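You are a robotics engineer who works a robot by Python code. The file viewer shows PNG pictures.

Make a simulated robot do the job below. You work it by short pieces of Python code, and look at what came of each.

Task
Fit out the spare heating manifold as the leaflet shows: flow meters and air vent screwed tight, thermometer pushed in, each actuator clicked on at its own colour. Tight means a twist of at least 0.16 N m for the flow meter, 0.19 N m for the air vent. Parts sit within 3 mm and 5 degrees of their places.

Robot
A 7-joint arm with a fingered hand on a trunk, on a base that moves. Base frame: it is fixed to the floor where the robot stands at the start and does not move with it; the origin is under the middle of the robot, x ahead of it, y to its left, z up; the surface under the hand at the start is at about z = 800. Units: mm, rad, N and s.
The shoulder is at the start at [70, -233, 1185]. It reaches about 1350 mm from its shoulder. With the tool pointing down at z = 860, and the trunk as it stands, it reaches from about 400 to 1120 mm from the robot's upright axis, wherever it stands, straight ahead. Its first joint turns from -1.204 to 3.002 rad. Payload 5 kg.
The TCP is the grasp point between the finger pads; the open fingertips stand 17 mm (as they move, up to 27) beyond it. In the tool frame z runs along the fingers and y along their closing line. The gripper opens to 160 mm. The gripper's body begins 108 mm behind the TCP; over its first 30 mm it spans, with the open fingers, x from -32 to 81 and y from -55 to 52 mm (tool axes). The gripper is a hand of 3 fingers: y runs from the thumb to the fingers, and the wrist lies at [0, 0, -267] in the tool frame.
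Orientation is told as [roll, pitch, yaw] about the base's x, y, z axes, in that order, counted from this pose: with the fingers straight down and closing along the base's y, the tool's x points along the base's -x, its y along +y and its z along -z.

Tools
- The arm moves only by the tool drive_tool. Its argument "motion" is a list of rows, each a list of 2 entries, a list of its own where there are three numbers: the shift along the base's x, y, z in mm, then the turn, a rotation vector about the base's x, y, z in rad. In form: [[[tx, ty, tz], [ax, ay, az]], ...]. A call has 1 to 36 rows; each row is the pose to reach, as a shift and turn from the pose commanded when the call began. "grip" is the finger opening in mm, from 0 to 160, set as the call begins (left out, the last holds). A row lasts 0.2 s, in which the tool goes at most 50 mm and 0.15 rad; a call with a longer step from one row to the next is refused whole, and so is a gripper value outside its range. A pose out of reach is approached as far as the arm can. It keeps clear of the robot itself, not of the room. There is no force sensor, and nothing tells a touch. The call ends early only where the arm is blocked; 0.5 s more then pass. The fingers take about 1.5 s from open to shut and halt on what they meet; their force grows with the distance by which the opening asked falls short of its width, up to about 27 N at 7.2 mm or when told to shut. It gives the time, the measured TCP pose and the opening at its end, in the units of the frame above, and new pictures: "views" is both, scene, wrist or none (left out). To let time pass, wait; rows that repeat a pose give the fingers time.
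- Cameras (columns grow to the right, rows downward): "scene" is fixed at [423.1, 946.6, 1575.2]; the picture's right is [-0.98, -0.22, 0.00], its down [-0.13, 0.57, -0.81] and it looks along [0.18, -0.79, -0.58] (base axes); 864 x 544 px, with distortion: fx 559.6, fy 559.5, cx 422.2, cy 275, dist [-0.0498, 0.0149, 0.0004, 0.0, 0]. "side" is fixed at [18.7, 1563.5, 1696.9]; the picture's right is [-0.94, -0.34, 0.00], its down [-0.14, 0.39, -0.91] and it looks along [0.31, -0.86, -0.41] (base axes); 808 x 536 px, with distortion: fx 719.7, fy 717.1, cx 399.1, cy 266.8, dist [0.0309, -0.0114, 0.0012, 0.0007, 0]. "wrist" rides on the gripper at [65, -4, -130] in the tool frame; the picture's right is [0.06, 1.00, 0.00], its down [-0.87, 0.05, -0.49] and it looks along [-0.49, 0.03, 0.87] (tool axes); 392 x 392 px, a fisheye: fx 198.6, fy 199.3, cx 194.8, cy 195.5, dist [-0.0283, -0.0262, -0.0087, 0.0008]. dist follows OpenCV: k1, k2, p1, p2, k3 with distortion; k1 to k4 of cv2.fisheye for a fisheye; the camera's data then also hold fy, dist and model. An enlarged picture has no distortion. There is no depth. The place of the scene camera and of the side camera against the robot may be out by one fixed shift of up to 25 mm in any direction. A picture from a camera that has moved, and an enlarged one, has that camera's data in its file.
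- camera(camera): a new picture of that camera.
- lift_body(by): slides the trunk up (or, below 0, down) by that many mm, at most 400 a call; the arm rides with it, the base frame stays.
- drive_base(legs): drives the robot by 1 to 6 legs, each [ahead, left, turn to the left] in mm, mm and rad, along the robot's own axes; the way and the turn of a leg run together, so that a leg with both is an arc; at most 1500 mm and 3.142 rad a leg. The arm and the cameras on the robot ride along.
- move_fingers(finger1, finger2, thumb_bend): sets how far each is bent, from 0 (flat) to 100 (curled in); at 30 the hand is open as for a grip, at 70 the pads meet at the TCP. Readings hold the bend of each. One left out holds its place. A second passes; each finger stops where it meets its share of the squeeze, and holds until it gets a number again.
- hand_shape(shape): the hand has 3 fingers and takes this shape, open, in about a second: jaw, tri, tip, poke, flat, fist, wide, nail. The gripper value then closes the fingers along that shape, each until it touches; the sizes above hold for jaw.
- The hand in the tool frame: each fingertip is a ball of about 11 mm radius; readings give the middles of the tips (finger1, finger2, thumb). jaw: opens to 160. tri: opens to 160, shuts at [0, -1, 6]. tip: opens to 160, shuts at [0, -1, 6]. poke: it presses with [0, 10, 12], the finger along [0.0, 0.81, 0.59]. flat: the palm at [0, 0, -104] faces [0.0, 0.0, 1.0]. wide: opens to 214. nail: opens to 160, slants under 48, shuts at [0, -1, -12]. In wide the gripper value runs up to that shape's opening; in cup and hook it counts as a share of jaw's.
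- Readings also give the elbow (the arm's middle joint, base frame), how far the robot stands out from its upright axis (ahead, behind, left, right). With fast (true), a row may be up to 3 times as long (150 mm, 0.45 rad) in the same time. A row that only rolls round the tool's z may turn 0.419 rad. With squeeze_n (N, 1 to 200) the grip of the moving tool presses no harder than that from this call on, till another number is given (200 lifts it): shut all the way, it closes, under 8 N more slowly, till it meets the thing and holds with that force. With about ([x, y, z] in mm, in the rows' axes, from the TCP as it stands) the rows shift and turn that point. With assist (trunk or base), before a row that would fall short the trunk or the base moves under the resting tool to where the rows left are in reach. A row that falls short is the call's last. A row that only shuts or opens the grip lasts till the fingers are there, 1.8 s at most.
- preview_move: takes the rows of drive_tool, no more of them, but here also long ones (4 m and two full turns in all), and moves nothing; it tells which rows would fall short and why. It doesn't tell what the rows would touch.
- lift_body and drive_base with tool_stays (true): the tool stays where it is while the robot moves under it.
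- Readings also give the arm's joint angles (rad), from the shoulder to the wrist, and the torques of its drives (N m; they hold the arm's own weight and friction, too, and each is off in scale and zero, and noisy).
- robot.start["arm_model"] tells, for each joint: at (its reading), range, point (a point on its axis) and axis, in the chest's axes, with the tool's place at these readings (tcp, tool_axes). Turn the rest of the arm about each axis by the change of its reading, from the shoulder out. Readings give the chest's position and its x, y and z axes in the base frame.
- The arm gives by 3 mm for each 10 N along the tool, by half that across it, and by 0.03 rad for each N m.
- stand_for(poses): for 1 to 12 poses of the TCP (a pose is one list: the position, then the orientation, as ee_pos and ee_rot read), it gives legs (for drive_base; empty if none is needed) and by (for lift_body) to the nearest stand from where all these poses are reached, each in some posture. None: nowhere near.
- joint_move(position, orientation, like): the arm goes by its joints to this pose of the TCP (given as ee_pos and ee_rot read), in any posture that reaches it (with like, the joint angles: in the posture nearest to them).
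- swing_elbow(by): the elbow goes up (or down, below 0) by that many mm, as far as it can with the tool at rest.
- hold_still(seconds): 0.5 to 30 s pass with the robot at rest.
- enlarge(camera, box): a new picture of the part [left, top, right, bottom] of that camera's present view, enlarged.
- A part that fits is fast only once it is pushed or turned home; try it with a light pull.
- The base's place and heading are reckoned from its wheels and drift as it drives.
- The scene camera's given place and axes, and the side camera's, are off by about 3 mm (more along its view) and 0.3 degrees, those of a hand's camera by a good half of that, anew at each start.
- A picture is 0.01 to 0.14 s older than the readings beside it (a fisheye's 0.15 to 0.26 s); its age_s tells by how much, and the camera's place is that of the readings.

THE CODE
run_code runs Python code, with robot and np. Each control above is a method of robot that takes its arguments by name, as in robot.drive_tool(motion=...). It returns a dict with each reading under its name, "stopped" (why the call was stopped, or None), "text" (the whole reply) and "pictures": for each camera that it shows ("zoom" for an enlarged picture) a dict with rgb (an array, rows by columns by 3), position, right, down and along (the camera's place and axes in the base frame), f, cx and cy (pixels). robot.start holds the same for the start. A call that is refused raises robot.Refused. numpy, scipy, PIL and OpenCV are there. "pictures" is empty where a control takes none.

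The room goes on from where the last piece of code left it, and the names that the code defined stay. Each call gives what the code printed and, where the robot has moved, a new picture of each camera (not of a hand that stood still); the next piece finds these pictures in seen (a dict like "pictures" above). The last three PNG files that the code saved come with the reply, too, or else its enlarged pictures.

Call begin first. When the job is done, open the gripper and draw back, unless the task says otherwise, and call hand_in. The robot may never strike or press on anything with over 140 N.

Request:
begin()

```text
The code runs in /workdir/runs/start0.
t: 0.0
ee_pos: [703.5, -218.4, 1144.5]
ee_rot: [0.0, 0.003, 0.001]
finger_gap: 159.9
shape: jaw
bend: [30.0, 30.0, 30.0]
fingertips: [[14.3, 90.2, 6.9], [-15.0, 89.7, 7.1], [-0.3, -92.4, 5.5]]
joint angles: [2.365, 0.641, -2.023, 1.864, -1.461, 0.602, 1.112]
joint torques: [36.29, -8.36, 14.85, -10.69, -0.12, -0.18, -0.02]
elbow: [410.0, -540.9, 1509.9]
trunk travel left (down, up): [-575.0, 365.0]
robot x, y, heading: [2.6, -1.4, -0.003]
stands out: [767.0, 280.0, 280.0, 641.0]
chest position: [5.6, -4.6, 1185.4]
chest axes: [[1.0, 0.0, -0.0041], [0.0, 1.0, 0.0038], [0.0041, -0.0038, 1.0]]
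at 0 s; pictures: scene, wrist, side
```

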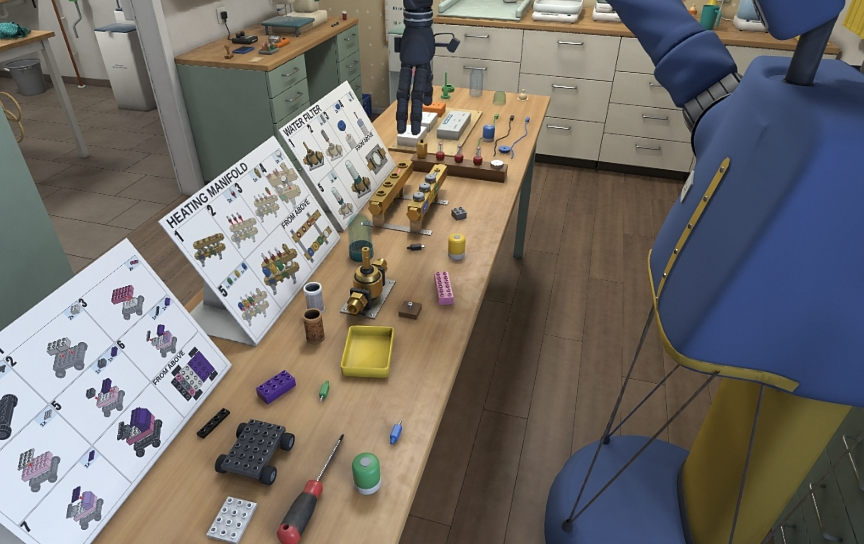

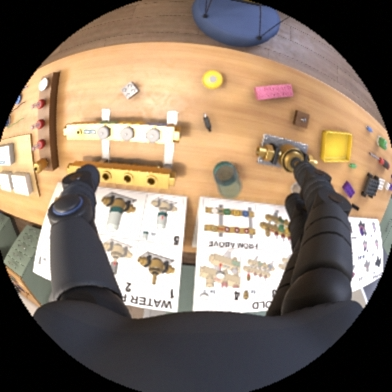

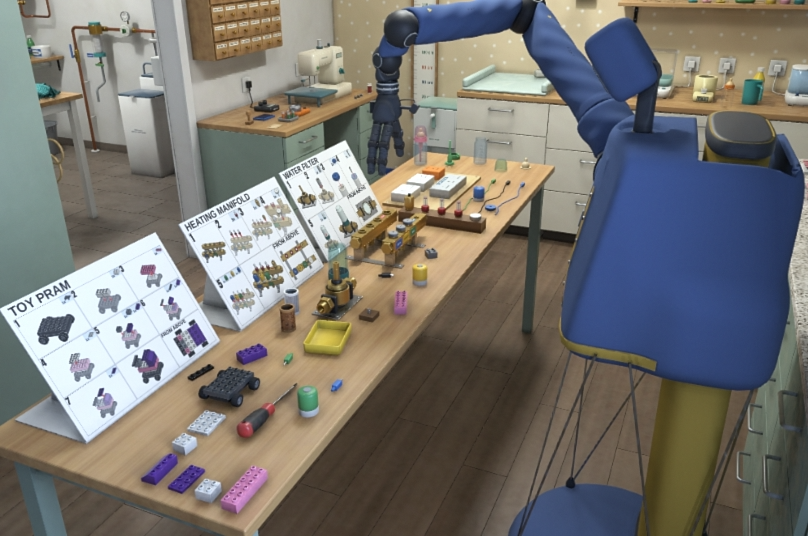

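```python
from PIL import Image
import cv2, time
print(robot.start.keys())
print(robot.start['arm_model'])
def save(pic,name): Image.fromarray(pic['rgb']).save(name)
r=robot.enlarge(camera='scene',box=[150,130,350,350]); save(r['pictures']['zoom'],'a.png'); print(r['text'])
r=robot.enlarge(camera='scene',box=[350,80,550,260]); save(r['pictures']['zoom'],'b.png')
r=robot.enlarge(camera='side',box=[170,170,340,340]); save(r['pictures']['zoom'],'c.png')
print({k:(v if k!='rgb' else v.shape) for k,v in r['pictures']['zoom'].items()})
print({k:(v if k!='rgb' else v.shape) for k,v in robot.start['pictures']['wrist'].items()})
```

```text
dict_keys(['stopped', 'text', 't', 'ee_pos', 'ee_rot', 'finger_gap', 'shape', 'bend', 'fingertips', 'joint angles', 'joint torques', 'elbow', 'trunk travel left (down, up)', 'robot x, y, heading', 'stands out', 'chest position', 'chest axes', 'pictures', 'arm_model'])
{'at': [2.36579, 0.64036, -2.02284, 1.86419, -1.46136, 0.60301, 1.11195], 'range': [[-1.15192, 2.96706], [-0.40143, 2.56563], [-2.56563, 2.56563], [0.03491, 2.51327], [-1.46608, 1.46608], [-2.00713, 2.00713], [-3.00197, 3.00197]], 'point': [[65.2, -140.7, 1.3], [65.2, -228.7, 1.7], [159.4, -329.0, 98.9], [405.2, -535.8, 328.6], [643.6, -183.4, 311.2], [692.0, -207.6, 234.1], [692.4, -208.0, 179.1]], 'axis': [[0.0, -1.0, 0.0038], [0.7167, -0.0027, -0.6974], [0.5592, -0.5954, 0.5769], [-0.4627, 0.3533, 0.8131], [0.7342, -0.3613, 0.5748], [0.4434, 0.8963, -0.0029], [0.0071, -0.0068, -1.0]], 'slides': [False, False, False, False, False, False, False], 'tcp': [693.9, -209.5, -32.6], 'tool_axes': [[-1.0, 0.0004, -0.0071], [0.0004, 1.0, -0.0068], [0.0071, -0.0068, -1.0]]}
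2.44 times; it has an f, cx and cy of its own
{'position': array([  18.7, 1563.5, 1696.9]), 'right': array([-0.9405, -0.3398,  0.    ]), 'down': array([-0.1407,  0.3894, -0.9102]), 'along': array([ 0.3093, -0.8561, -0.4141]), 'f': 2273.6, 'cx': 858.3, 'cy': 306.7, 'age_s': 0.016, 'rgb': (539, 808, 3)}
{'position': array([ 639.2, -223. , 1275.2]), 'right': array([-6.270e-02,  9.981e-01,  1.000e-04]), 'down': array([0.8695, 0.0546, 0.4908]), 'along': array([ 0.4898,  0.0309, -0.8713]), 'f': 198.6, 'cx': 194.8, 'cy': 195.5, 'fy': 199.3, 'dist': array([-0.0283, -0.0262, -0.0087,  0.0008]), 'model': 'fisheye', 'age_s': 0.165, 'rgb': (392, 392, 3)}
at 0 s; pictures: a.png, b.png, c.png
```

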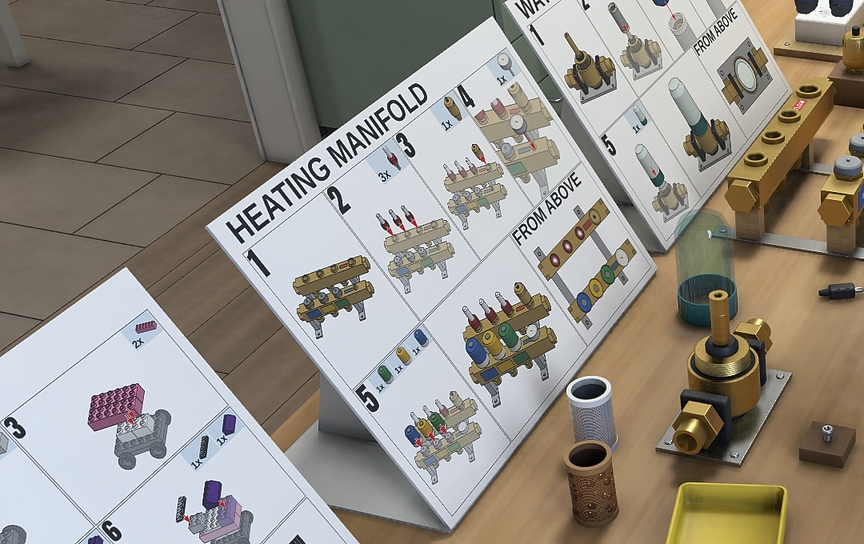

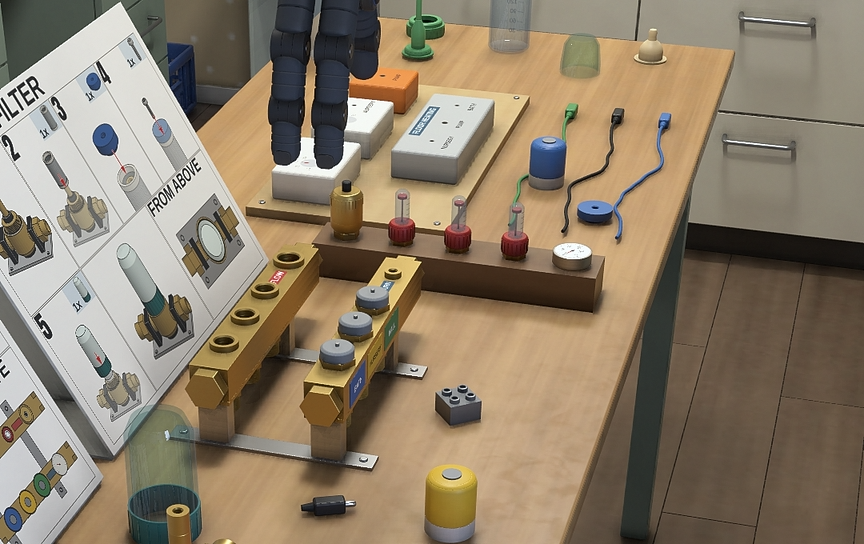

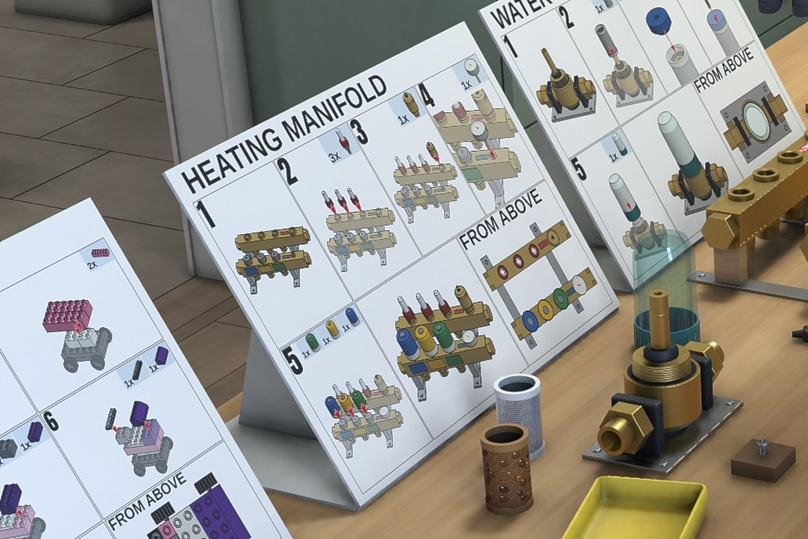

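```python
r=robot.enlarge(camera='scene',box=[190,150,310,245]); save(r['pictures']['zoom'],'a.png'); print(r['text'])
r=robot.enlarge(camera='scene',box=[215,215,345,330]); save(r['pictures']['zoom'],'b.png')
r=robot.enlarge(camera='scene',box=[360,135,510,240]); save(r['pictures']['zoom'],'c.png')
```

```text
5.65 times; it has an f, cx and cy of its own
at 0 s; pictures: a.png, b.png, c.png
```

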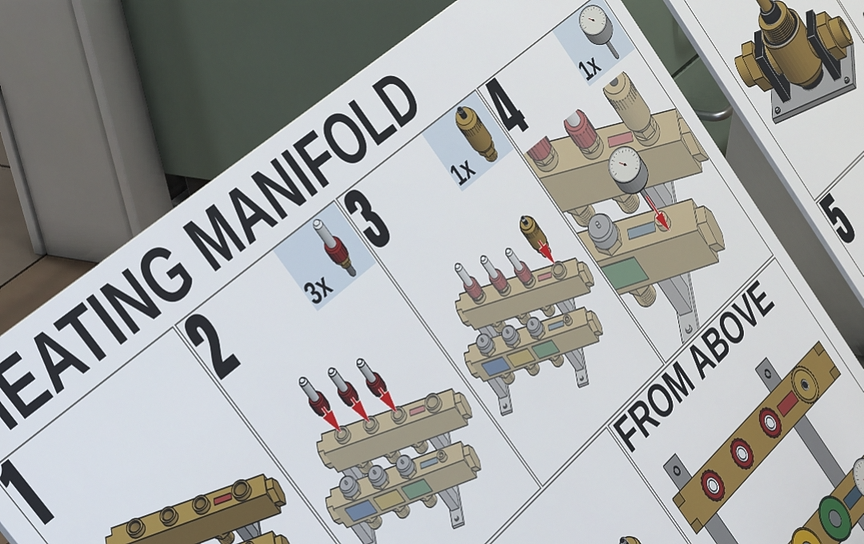

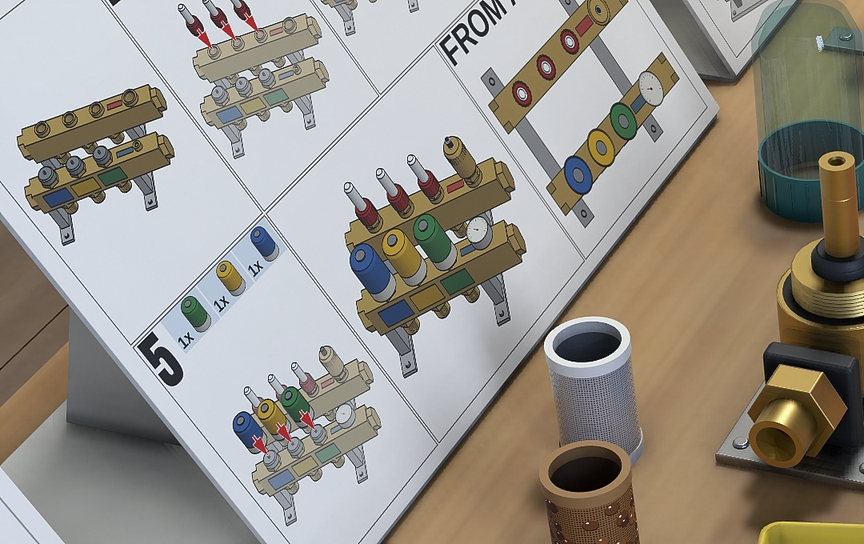

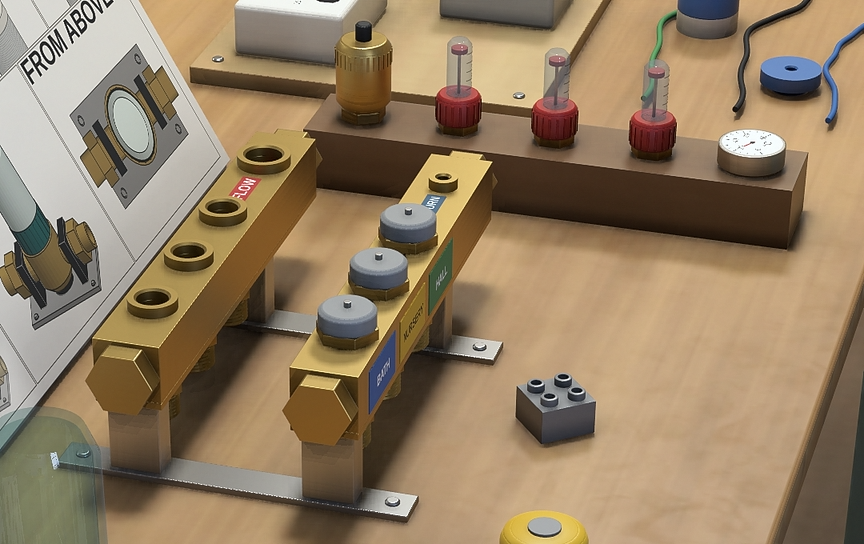

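```python
r=robot.enlarge(camera='wrist',box=[55,90,195,200]); save(r['pictures']['zoom'],'a.png'); print(r['text'])
print({k:(v if k!='rgb' else v.shape) for k,v in r['pictures']['zoom'].items()})
r=robot.enlarge(camera='wrist',box=[190,190,300,310]); save(r['pictures']['zoom'],'b.png')
r=robot.enlarge(camera='side',box=[340,170,500,290]); save(r['pictures']['zoom'],'c.png')
```

```text
1.86 times; it has an f, cx and cy of its own
{'position': array([ 639.2, -223. , 1275.2]), 'right': array([-6.270e-02,  9.981e-01,  1.000e-04]), 'down': array([0.8695, 0.0546, 0.4908]), 'along': array([ 0.4898,  0.0309, -0.8713]), 'f': 368.6, 'cx': 391.3, 'cy': 337.8, 'age_s': 0.165, 'rgb': (392, 392, 3)}
at 0 s; pictures: a.png, b.png, c.png
```

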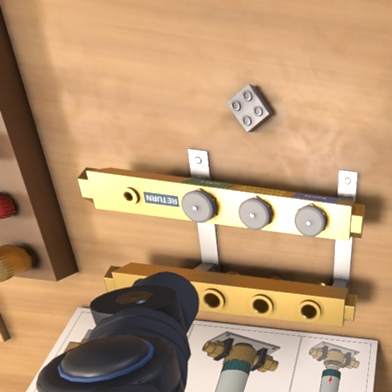

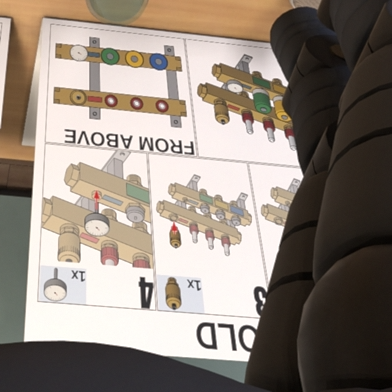

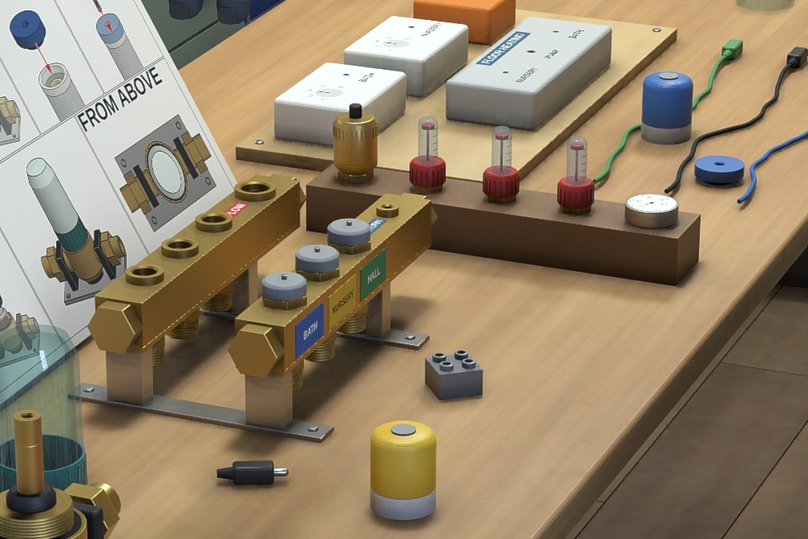

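```python
from scipy.spatial.transform import Rotation as Rot
from scipy.optimize import least_squares
np.set_printoptions(precision=2,suppress=True,linewidth=160)
R0=np.diag([-1.,1,-1])
def Rof(rot): return Rot.from_euler('xyz',rot).as_matrix()@R0
def eul(R): return Rot.from_matrix(R@R0.T).as_euler('xyz')
def camM(p): return np.array([p['right'],p['down'],p['along']])
def ray(p,u,v):
    fx=p['f'];fy=p.get('fy',fx)
    K=np.array([[fx,0,p['cx']],[0,fy,p['cy']],[0,0,1.]])
    pt=np.array([[[u,v]]],float)
    if p.get('model')=='fisheye':
        x,y=cv2.fisheye.undistortPoints(pt,K,np.array(p['dist'],float))[0,0]
    elif 'dist' in p:
        x,y=cv2.undistortPoints(pt,K,np.array(p['dist'],float))[0,0]
    else: x,y=(u-p['cx'])/fx,(v-p['cy'])/fy
    d=camM(p).T@np.array([x,y,1.]); return np.array(p['position'],float),d/np.linalg.norm(d)
def proj(p,X):
    X=np.atleast_2d(np.array(X,float)); c=(X-p['position'])@camM(p).T
    fx=p['f'];fy=p.get('fy',fx)
    K=np.array([[fx,0,p['cx']],[0,fy,p['cy']],[0,0,1.]])
    if p.get('model')=='fisheye':
        o=cv2.fisheye.projectPoints(c[:,None,:],np.zeros(3),np.zeros(3),K,np.array(p['dist'],float))[0][:,0]
    elif 'dist' in p:
        o=cv2.projectPoints(c,np.zeros(3),np.zeros(3),K,np.array(p['dist'],float))[0][:,0]
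    else: o=np.c_[c[:,0]/c[:,2]*fx+p['cx'],c[:,1]/c[:,2]*fy+p['cy']]
    return o if len(o)>1 else o[0]
def onz(p,u,v,z):
    o,d=ray(p,u,v); return o+d*(z-o[2])/d[2]
def tri(obs):
    A=np.zeros((3,3));b=np.zeros(3);rs=[ray(*o) for o in obs]
    for o,d in rs:
        M=np.eye(3)-np.outer(d,d);A+=M;b+=M@o
    X=np.linalg.solve(A,b)
    return X,np.array([np.linalg.norm(np.cross(X-o,d)) for o,d in rs])
def zoom(cam,box,name=None):
    p=robot.enlarge(camera=cam,box=[int(round(b)) for b in box])['pictures']['zoom']
    if name: save(p,name)
    return p
sc=zoom('scene',[360,135,510,240]); sd=zoom('side',[340,170,500,290]); wr=zoom('wrist',[55,90,195,200])
print('cap blue',tri([(sc,347,304),(sd,284,275)]),tri([(sc,347,304),(wr,308,221)]),tri([(sd,284,275),(wr,308,221)]))
print('cap yel',tri([(sc,378,256),(sd,317,248)]),tri([(sc,378,256),(wr,252,215)]))
print('cap grn',tri([(sc,408,211),(sd,348,222)]),tri([(sc,408,211),(wr,195,208)]))
print('therm hole',tri([(sc,443,178),(sd,387,207)]),tri([(sc,443,178),(wr,130,197)]))
print('port1',tri([(sc,152,298),(sd,145,271)]),tri([(sc,152,298),(wr,309,310)]))
print('port2',tri([(sc,188,251),(sd,180,245)]),tri([(sc,188,251),(wr,260,305)]))
print('port3',tri([(sc,223,207),(sd,214,219)]),tri([(sc,223,207),(wr,212,300)]))
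print('port4',tri([(sc,263,155),(sd,256,188)]))
print('vent top',tri([(sc,364,24),(sd,356,106)]))
print('fm top',tri([(sc,460,40),(sd,428,119)]),tri([(sc,558,51),(sd,502,129)]),tri([(sc,657,64),(sd,577,139)]))
print('therm',tri([(sc,752,145),(sd,651,204)]))
print('screw',tri([(sc,392,501),(wr,348,181)]),tri([(sc,480,346),(wr,198,160)]))
print('yellow',tri([(sc,545,526),(sd,403,429)]))
S=robot.start['pictures']
print('green',onz(S['scene'],367,459,855),'blue',onz(sd,668,75,855))
```

```text
cap blue (array([ 720.83, -330.41,  897.48]), array([1.77, 1.77])) (array([ 715.39, -297.2 ,  917.17]), array([3.4, 3.4])) (array([ 715.89, -299.85,  908.96]), array([4.89, 4.89]))
cap yel (array([ 717.22, -386.43,  897.32]), array([2.03, 2.03])) (array([ 712.  , -348.86,  918.75]), array([4.24, 4.24]))
cap grn (array([ 712.16, -437.15,  899.46]), array([2.44, 2.44])) (array([ 708.03, -400.09,  920.21]), array([4.9, 4.9]))
therm hole (array([ 707.45, -509.34,  886.2 ]), array([2.65, 2.65])) (array([ 703.06, -463.84,  910.38]), array([5.77, 5.77]))
port1 (array([ 830.61, -350.71,  878.21]), array([2.09, 2.09])) (array([ 815.37, -302.53,  906.51]), array([1.54, 1.54]))
port2 (array([ 827.18, -407.61,  877.74]), array([2.6, 2.6])) (array([ 811.58, -355.12,  907.83]), array([1.97, 1.97]))
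port3 (array([ 821.24, -458.46,  880.36]), array([2.82, 2.82])) (array([ 806.78, -404.75,  910.46]), array([2.75, 2.75]))
port4 (array([ 817.02, -531.96,  879.23]), array([2.62, 2.62]))
vent top (array([ 793.65, -690.37,  896.41]), array([3.62, 3.62]))
fm top (array([ 731.61, -679.59,  896.24]), array([3.34, 3.34])) (array([ 670.58, -673.3 ,  897.33]), array([3.27, 3.27])) (array([ 609.57, -664.74,  898.78]), array([2.65, 2.65]))
therm (array([ 549.32, -659.78,  855.76]), array([2.3, 2.3]))
screw (array([ 687.62, -269.45,  823.82]), array([4.8, 4.8])) (array([ 675.19, -433.93,  826.78]), array([5.87, 5.87]))
yellow (array([ 597.7 , -215.72,  851.3 ]), array([1.72, 1.72]))
green [620.29 452.1  855.  ] blue [ 613.11 -961.57  855.  ]
at 0 s; pictures: 011_zoom.png, 012_zoom.png, 013_zoom.png
```

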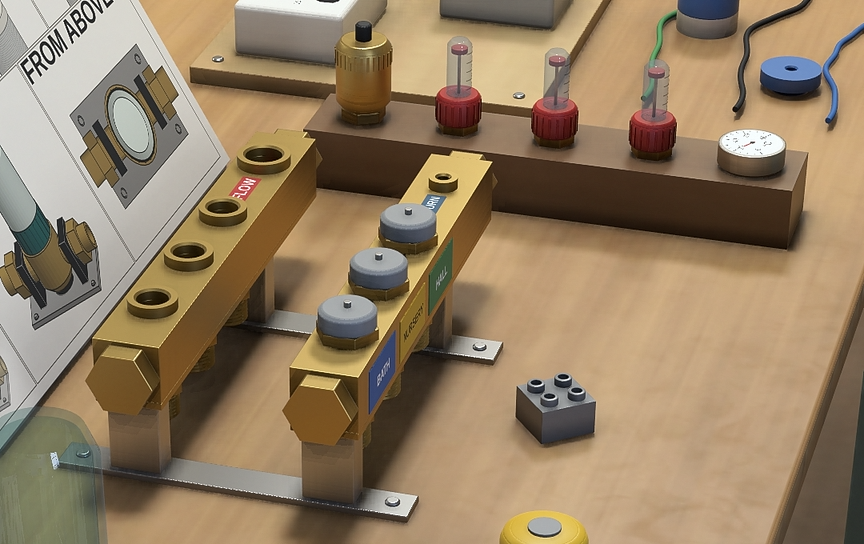

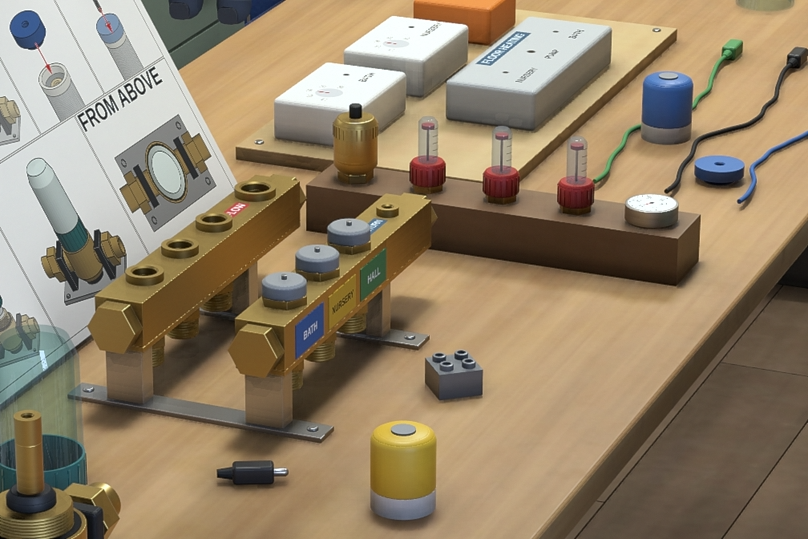

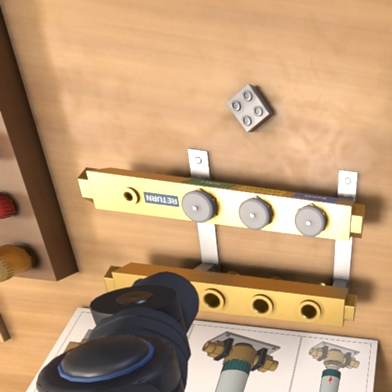

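```python
print('leaflet bottom',onz(S['scene'],341,231,800),onz(S['scene'],394,163,800),onz(S['scene'],255,345,800))
print('leaflet top',tri([(S['scene'],349,80),(S['side'],346,141)]),tri([(S['scene'],276,126),(S['side'],277,173)]),tri([(S['scene'],274,134),(S['side'],276,177)]))
last=robot.start
def st(r,full=False):
    global last
    last=r
    print('t',r['t'],'pos',r['ee_pos'],'rot',r['ee_rot'],'gap',r['finger_gap'],'stopped',r['stopped'])
    if full: print('  q',r['joint angles'],'tau',r['joint torques'],'tips',r['fingertips'],'bend',r['bend'])
    return r
def rows_to(pos,rot=None,step=40,rstep=0.12,frm=None):
    frm=frm or last
    p0=np.array(frm['ee_pos']);Rc=Rof(frm['ee_rot'])
    d=np.array(pos,float)-p0
    rv=np.zeros(3) if rot is None else Rot.from_matrix(Rof(rot)@Rc.T).as_rotvec()
    n=max(1,int(np.ceil(max(np.linalg.norm(d)/step,np.linalg.norm(rv)/rstep))))
    return [[(d*(i+1)/n).tolist(),(rv*(i+1)/n).tolist()] for i in range(n)]
def goto(pos,rot=None,step=40,rstep=0.12,full=False,**kw):
    return st(robot.drive_tool(motion=rows_to(pos,rot,step,rstep),**kw),full)
def prev(pos,rot=None):
    r=robot.preview_move(motion=rows_to(pos,rot)); print(r['text'])
prev([700,-420,1060],[0,0,0])
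prev([820,-420,930],[0,0,0])
prev([560,-640,870],[0,0,0])
```

```text
leaflet bottom [ 917.38 -260.73  800.  ] [ 891.92 -713.24  800.  ] [939.04 202.79 800.  ]
leaflet top (array([1007.03, -646.72, 1078.41]), array([6.95, 6.95])) (array([1149.46, -417.89, 1012.41]), array([5.66, 5.66])) (array([1124.43, -359.6 , 1016.25]), array([1.76, 1.76]))
every row is in reach
fingertips at the last pose, as now bent (base frame): [[684.0, -329.0, 1054.0], [714.0, -329.0, 1054.0], [698.0, -511.0, 1056.0]]
every row is in reach
fingertips at the last pose, as now bent (base frame): [[804.0, -329.0, 924.0], [834.0, -329.0, 924.0], [818.0, -511.0, 926.0]]
would fall short: row 13, 14 (row 13: joint 3, 5 at its end (1 is at the shoulder); short by 13.0 mm and 0.0 rad; another posture of the arm reaches the last pose; with assist the robot looks for a place from which the rows are in reach)
fingertips at the last pose, as now bent (base frame): [[544.0, -549.0, 864.0], [574.0, -549.0, 864.0], [558.0, -731.0, 866.0]]
at 0 s; pictures: scene, wrist, side
```

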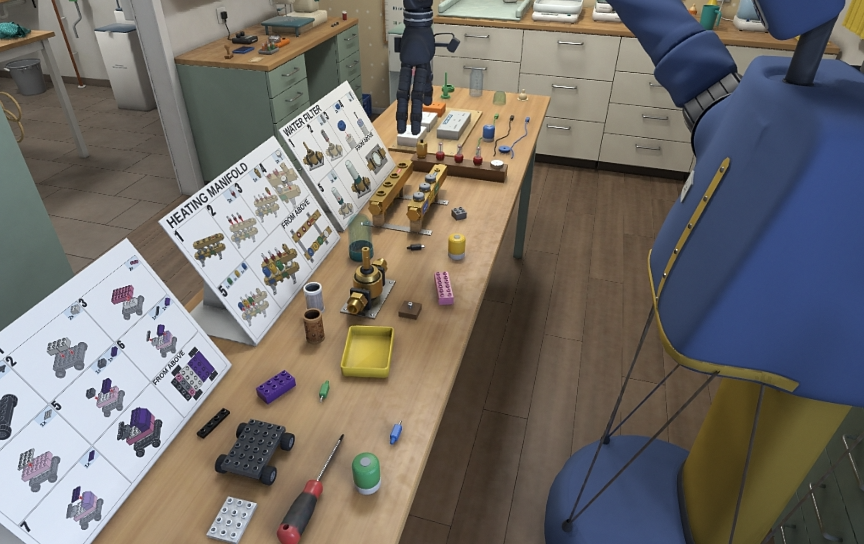

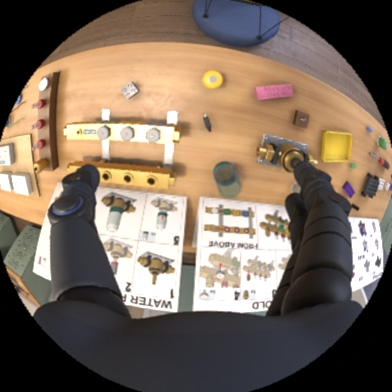

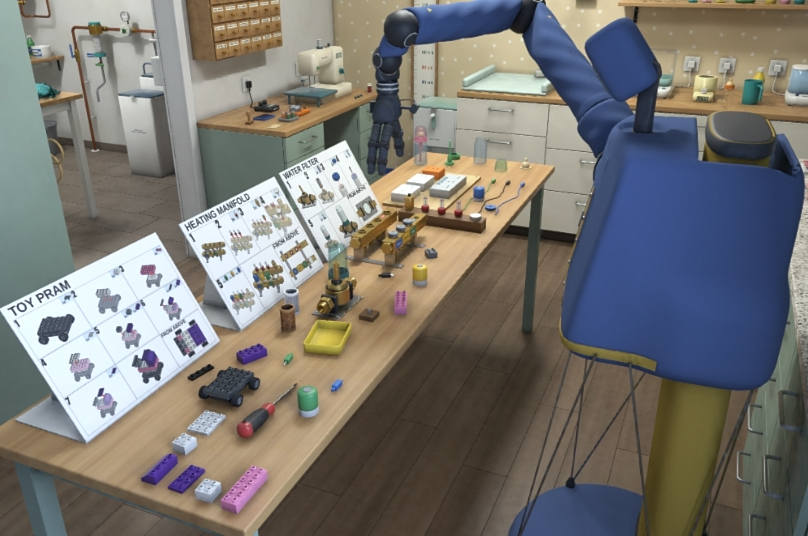

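```python
r=goto([740,-400,1020],[0,0,0],full=True,views='wrist')
print(r['text'])
def wpic(): return robot.camera(camera='wrist')['pictures']['wrist']
def zat(cam,X,half,name=None,p=None):
    p=p or robot.camera(camera=cam)['pictures'][cam]
    u,v=proj(p,X); H,W=p['rgb'].shape[:2]
    hw=half*W/H
    return zoom(cam,[max(0,u-hw),max(0,v-half),min(W,u+hw),min(H,v+half)],name)
def montage(ps,name,scale=2,cols=2):
    ims=[cv2.resize(p['rgb'] if isinstance(p,dict) else p,None,fx=scale,fy=scale,interpolation=cv2.INTER_CUBIC) for p in ps]
    while len(ims)%cols: ims.append(np.zeros_like(ims[0]))
    Image.fromarray(np.vstack([np.hstack(ims[i:i+cols]) for i in range(0,len(ims),cols)])).save(name)
p=wpic()
V1=[zat('wrist',X,45,p=p) for X in ([715,-350,900],[710,-450,900],[820,-350,890],[815,-460,890])]
montage(V1,'a.png',1.5)
```

```text
t 2.6 pos [739.2, -401.5, 1021.9] rot [0.002, -0.003, 0.0] gap 160.0 stopped None
  q [2.389, 0.806, -2.372, 1.822, -1.288, 0.468, 0.862] tau [35.45, -15.22, 14.34, -9.41, -0.26, -0.32, -0.02] tips [[15.3, 89.6, 5.8], [-14.2, 90.6, 5.9], [-0.3, -92.4, 5.5]] bend [30.0, 30.0, 30.0]
t: 2.6
ee_pos: [739.2, -401.5, 1021.9]
ee_rot: [0.002, -0.003, 0.0]
finger_gap: 160.0
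shape: jaw
bend: [30.0, 30.0, 30.0]
fingertips: [[15.3, 89.6, 5.8], [-14.2, 90.6, 5.9], [-0.3, -92.4, 5.5]]
joint angles: [2.389, 0.806, -2.372, 1.822, -1.288, 0.468, 0.862]
joint torques: [35.45, -15.22, 14.34, -9.41, -0.26, -0.32, -0.02]
elbow: [370.6, -623.2, 1464.8]
joints allow a turn about the tool's z of: [2.094, -3.84]
trunk travel left (down, up): [-575.0, 365.0]
robot x, y, heading: [2.6, -1.4, -0.003]
stands out: [801.0, 280.0, 280.0, 729.0]
chest position: [4.0, -3.8, 1184.5]
chest axes: [[1.0, 0.0, -0.0039], [0.0, 1.0, 0.0047], [0.0039, -0.0047, 1.0]]
at 3 s; pictures: scene, wrist, side, a.png
```

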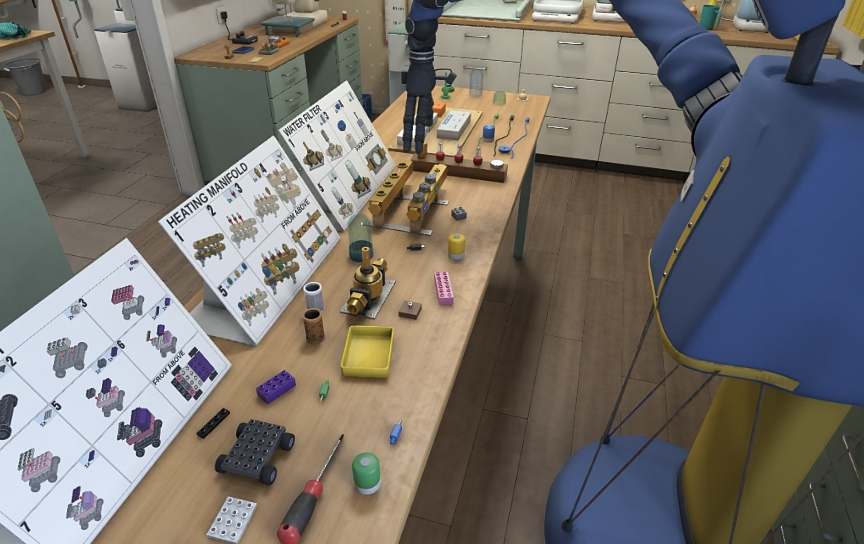

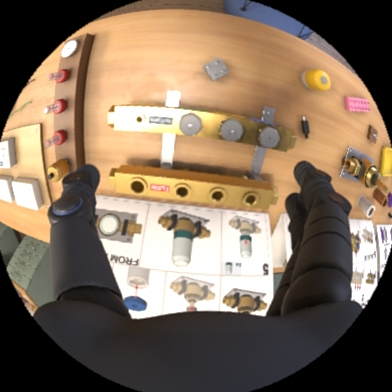

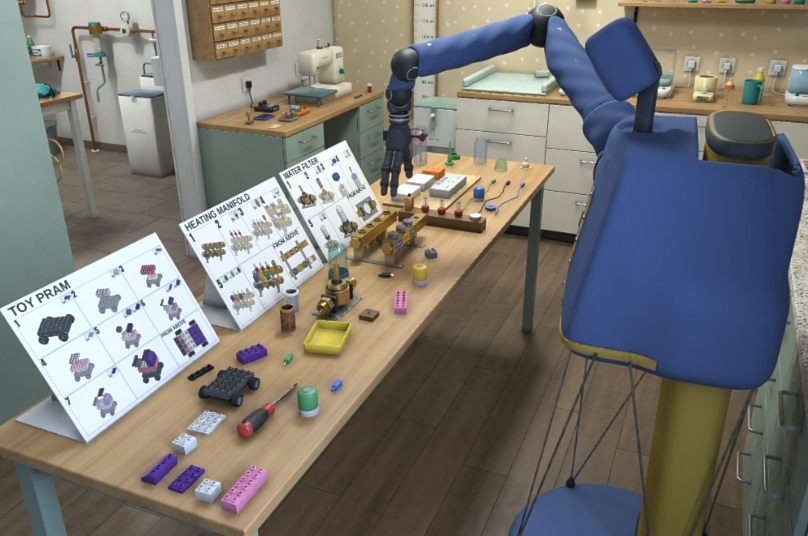

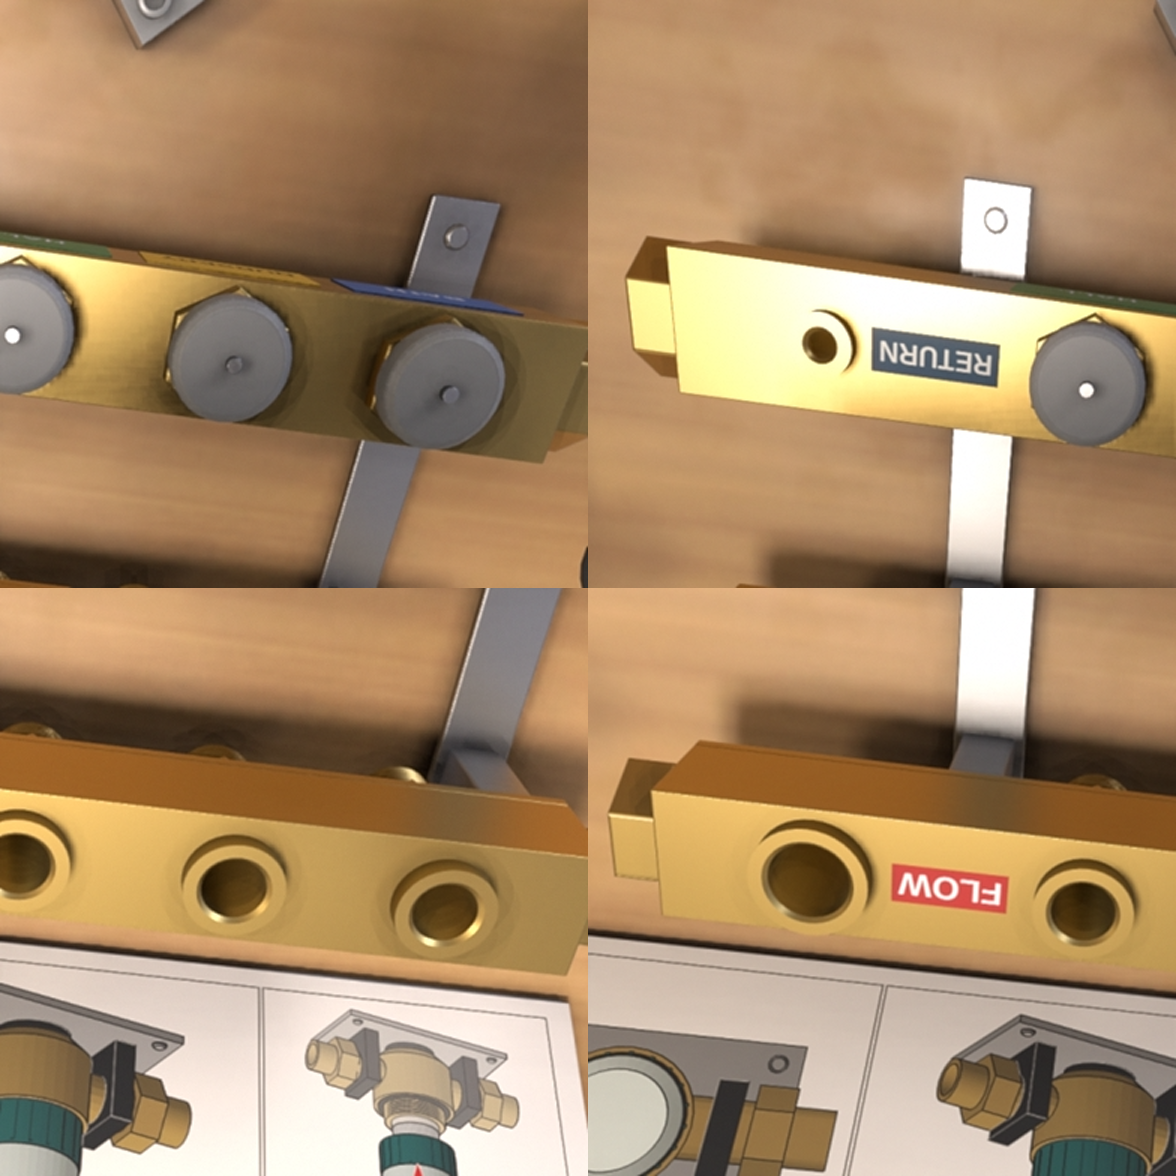

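```python
Z=[[[0,0,0],[0,0,0]]]
ims=[];ims2=[]
for sh in ['jaw','tri','tip']:
    robot.hand_shape(shape=sh)
    for g in [60,40,25,10,0]:
        r=robot.drive_tool(motion=Z,grip=g)
        r=robot.hold_still(seconds=0.5)
        print(sh,g,r['finger_gap'],r['fingertips'],r['bend'])
        if g==25:
            p=wpic(); ims.append(zat('wrist',np.array(r['ee_pos']),60,p=p)); ims2.append(zat('scene',np.array(r['ee_pos'])+[0,0,50],45))
last=r
montage(ims,'a.png',1.2,3); montage(ims2,'b.png',0.7,3)
```

```text
jaw 60 59.8 [[14.9, 40.3, 5.6], [-15.3, 40.1, 6.7], [0.3, -42.1, 3.8]] [55.0, 55.0, 55.0]
jaw 40 40.8 [[14.9, 30.9, 6.1], [-14.5, 30.8, 5.4], [-0.2, -31.9, 5.0]] [60.0, 60.0, 60.0]
jaw 25 24.7 [[14.5, 21.6, 5.8], [-15.1, 22.3, 6.1], [0.6, -24.4, 4.5]] [64.0, 64.0, 64.0]
jaw 10 10.6 [[15.3, 16.4, 6.1], [-15.0, 16.8, 5.9], [-0.7, -15.9, 5.1]] [68.0, 68.0, 67.0]
jaw 0 0.2 [[14.7, 4.7, 4.7], [-15.4, 4.1, 5.0], [0.7, -5.0, 2.0]] [72.0, 72.0, 71.0]
tri 60 59.0 [[15.3, 39.8, 5.5], [-14.4, 39.1, 6.3], [-0.1, -41.1, 4.9]] [55.0, 55.0, 55.0]
tri 40 40.6 [[15.2, 29.7, 5.8], [-15.6, 30.2, 5.7], [0.0, -32.1, 4.9]] [60.0, 60.0, 60.0]
tri 25 25.0 [[14.8, 22.2, 7.1], [-15.0, 22.9, 7.6], [-0.3, -25.0, 4.5]] [63.0, 63.0, 63.0]
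tri 10 9.2 [[14.5, 14.4, 5.8], [-15.3, 14.7, 5.9], [-0.5, -15.9, 4.6]] [68.0, 68.0, 68.0]
tri 0 0.1 [[15.1, 4.8, 5.0], [-15.1, 5.1, 5.2], [0.4, -4.1, 1.8]] [72.0, 72.0, 72.0]
tip 60 59.5 [[14.9, 40.0, 5.7], [-14.6, 39.7, 6.6], [-0.1, -42.3, 4.5]] [55.0, 55.0, 55.0]
tip 40 38.9 [[15.4, 30.2, 7.0], [-15.0, 30.8, 7.6], [-0.5, -31.5, 5.1]] [60.0, 60.0, 60.0]
tip 25 24.1 [[14.9, 23.0, 6.5], [-15.1, 23.0, 5.2], [-0.4, -24.0, 4.6]] [64.0, 64.0, 64.0]
tip 10 9.4 [[15.0, 15.0, 7.0], [-14.9, 14.5, 6.7], [-0.5, -17.1, 4.5]] [68.0, 68.0, 67.0]
tip 0 0.0 [[14.9, 4.4, 4.2], [-15.7, 3.6, 4.0], [-0.5, -3.9, 2.0]] [72.0, 72.0, 72.0]
at 34 s; pictures: scene, wrist, side, a.png, b.png
```

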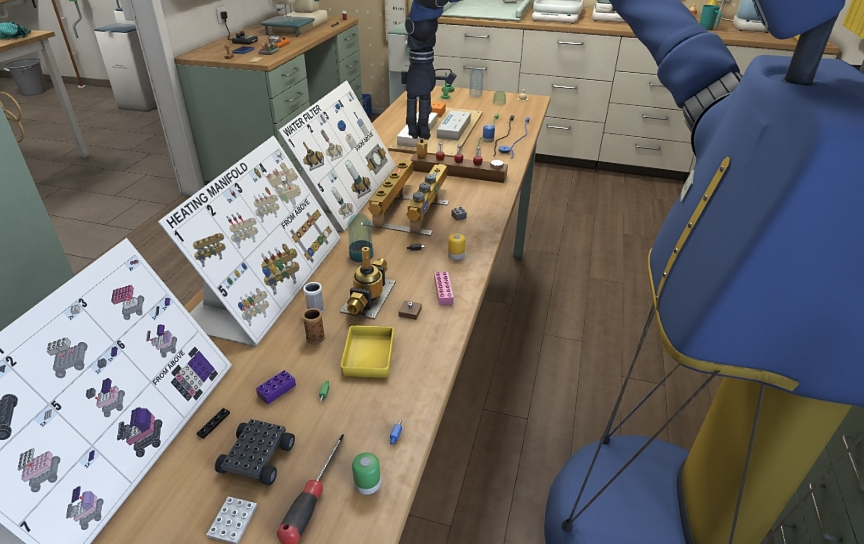

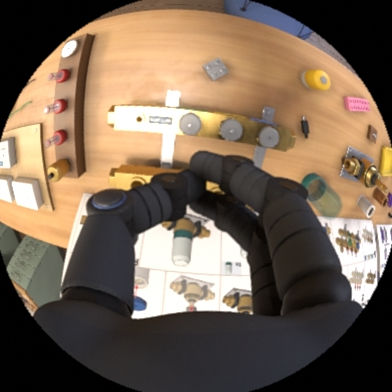

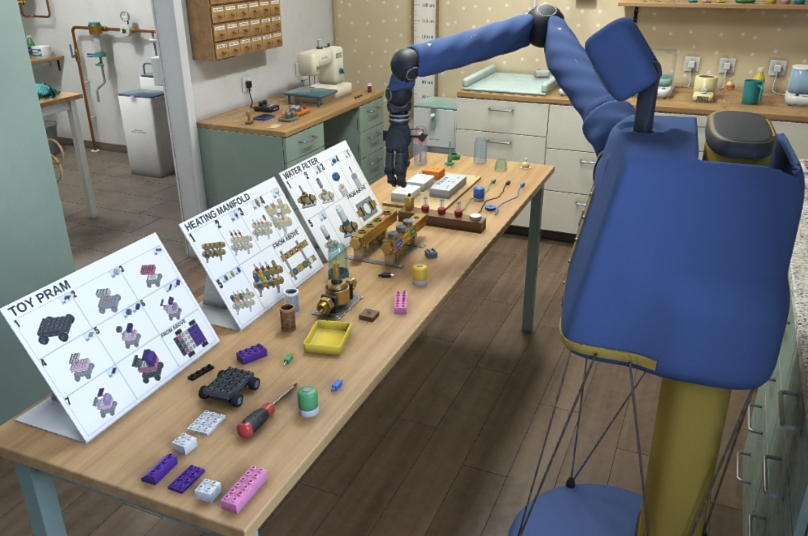

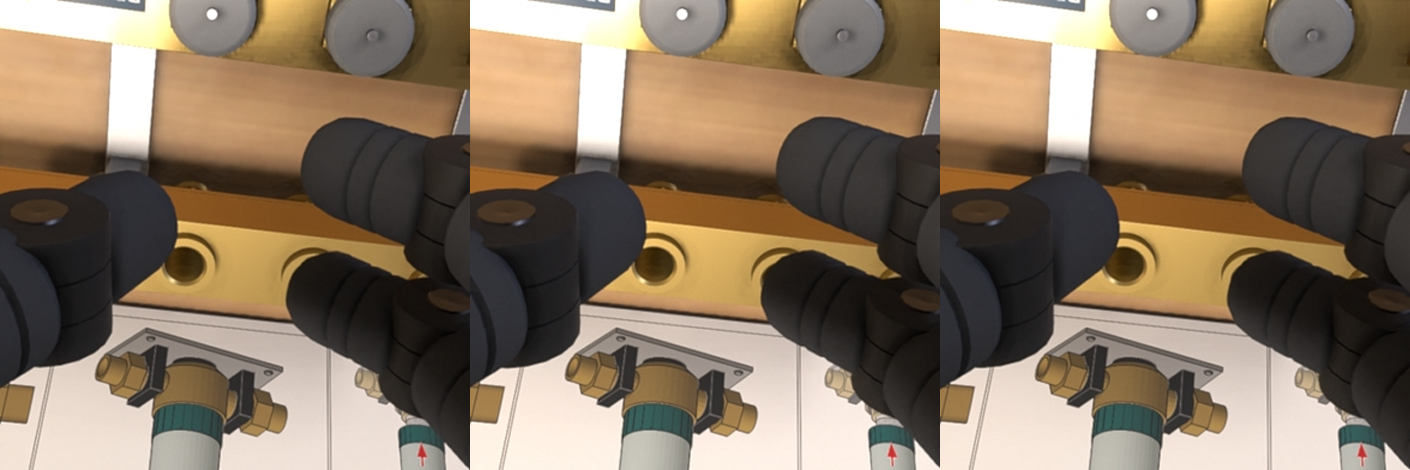

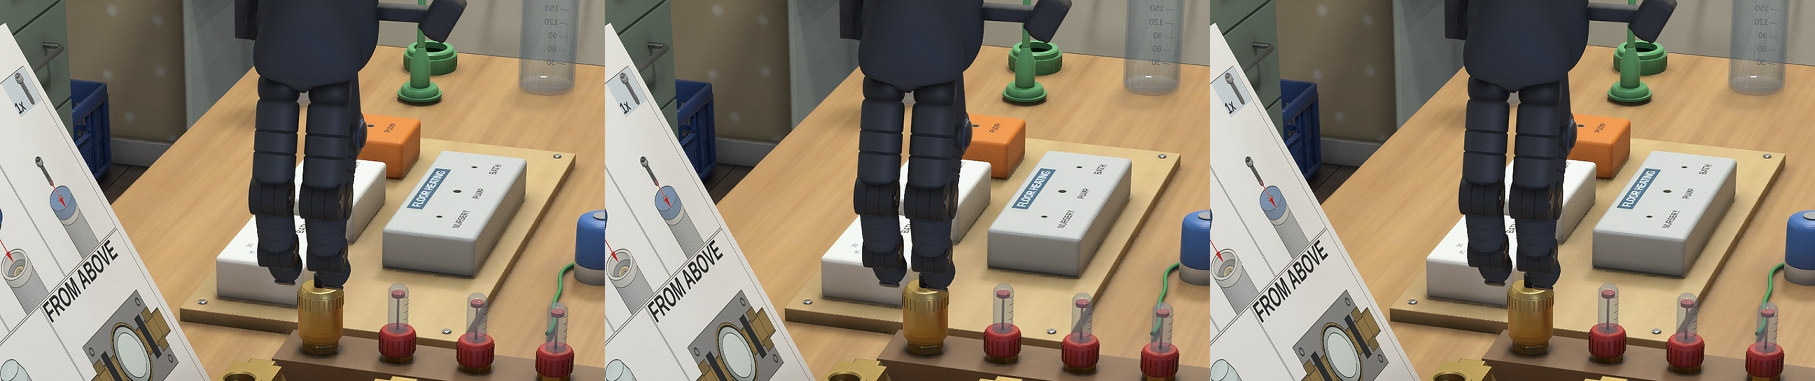

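```python
robot.hand_shape(shape='jaw')
r=goto([740,-400,1020],[0,0,np.pi/2],full=True,grip=20)
r=robot.hold_still(seconds=0.5); st(r,True)
prof=zat('scene',np.array(r['ee_pos'])+[0,0,50],45,'b.png')
print(proj(prof,np.array(r['ee_pos'])))
prof2=zat('side',np.array(r['ee_pos'])+[0,0,50],45,'c.png')
r=robot.drive_tool(motion=Z,grip=160); r=robot.hold_still(seconds=0.5); st(r,True)
p=wpic()
V2=[zat('wrist',X,45,p=p) for X in ([715,-350,900],[710,-450,900],[820,-350,890],[815,-460,890])]
montage(V2,'a.png',1.5)
```

```text
t 38.0 pos [739.6, -396.0, 1019.6] rot [-0.003, -0.001, 1.573] gap 20.9 stopped None
  q [2.4, 0.789, -2.396, 1.826, -1.262, 0.48, -0.696] tau [35.52, -13.83, 15.44, -9.74, -0.21, -0.31, 0.03] tips [[15.2, 19.8, 6.1], [-14.8, 21.0, 5.8], [-0.7, -22.1, 5.5]] bend [65.0, 65.0, 65.0]
t 38.5 pos [739.6, -396.1, 1019.5] rot [-0.003, -0.001, 1.571] gap 20.9 stopped None
  q [2.4, 0.789, -2.396, 1.826, -1.262, 0.48, -0.695] tau [35.92, -15.06, 15.82, -10.09, -0.17, -0.36, 0.04] tips [[15.2, 19.8, 6.1], [-14.8, 21.0, 5.8], [-0.7, -22.1, 5.5]] bend [65.0, 65.0, 65.0]
[432.69 385.99]
t 40.7 pos [739.7, -396.1, 1019.5] rot [-0.003, -0.001, 1.571] gap 160.0 stopped None
  q [2.4, 0.789, -2.396, 1.826, -1.262, 0.48, -0.695] tau [35.57, -13.58, 15.58, -10.02, -0.18, -0.16, -0.1] tips [[15.1, 90.5, 5.1], [-14.7, 90.4, 6.4], [0.5, -92.1, 5.2]] bend [30.0, 30.0, 30.0]
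at 41 s; pictures: scene, wrist, side, b.png, c.png, a.png
```

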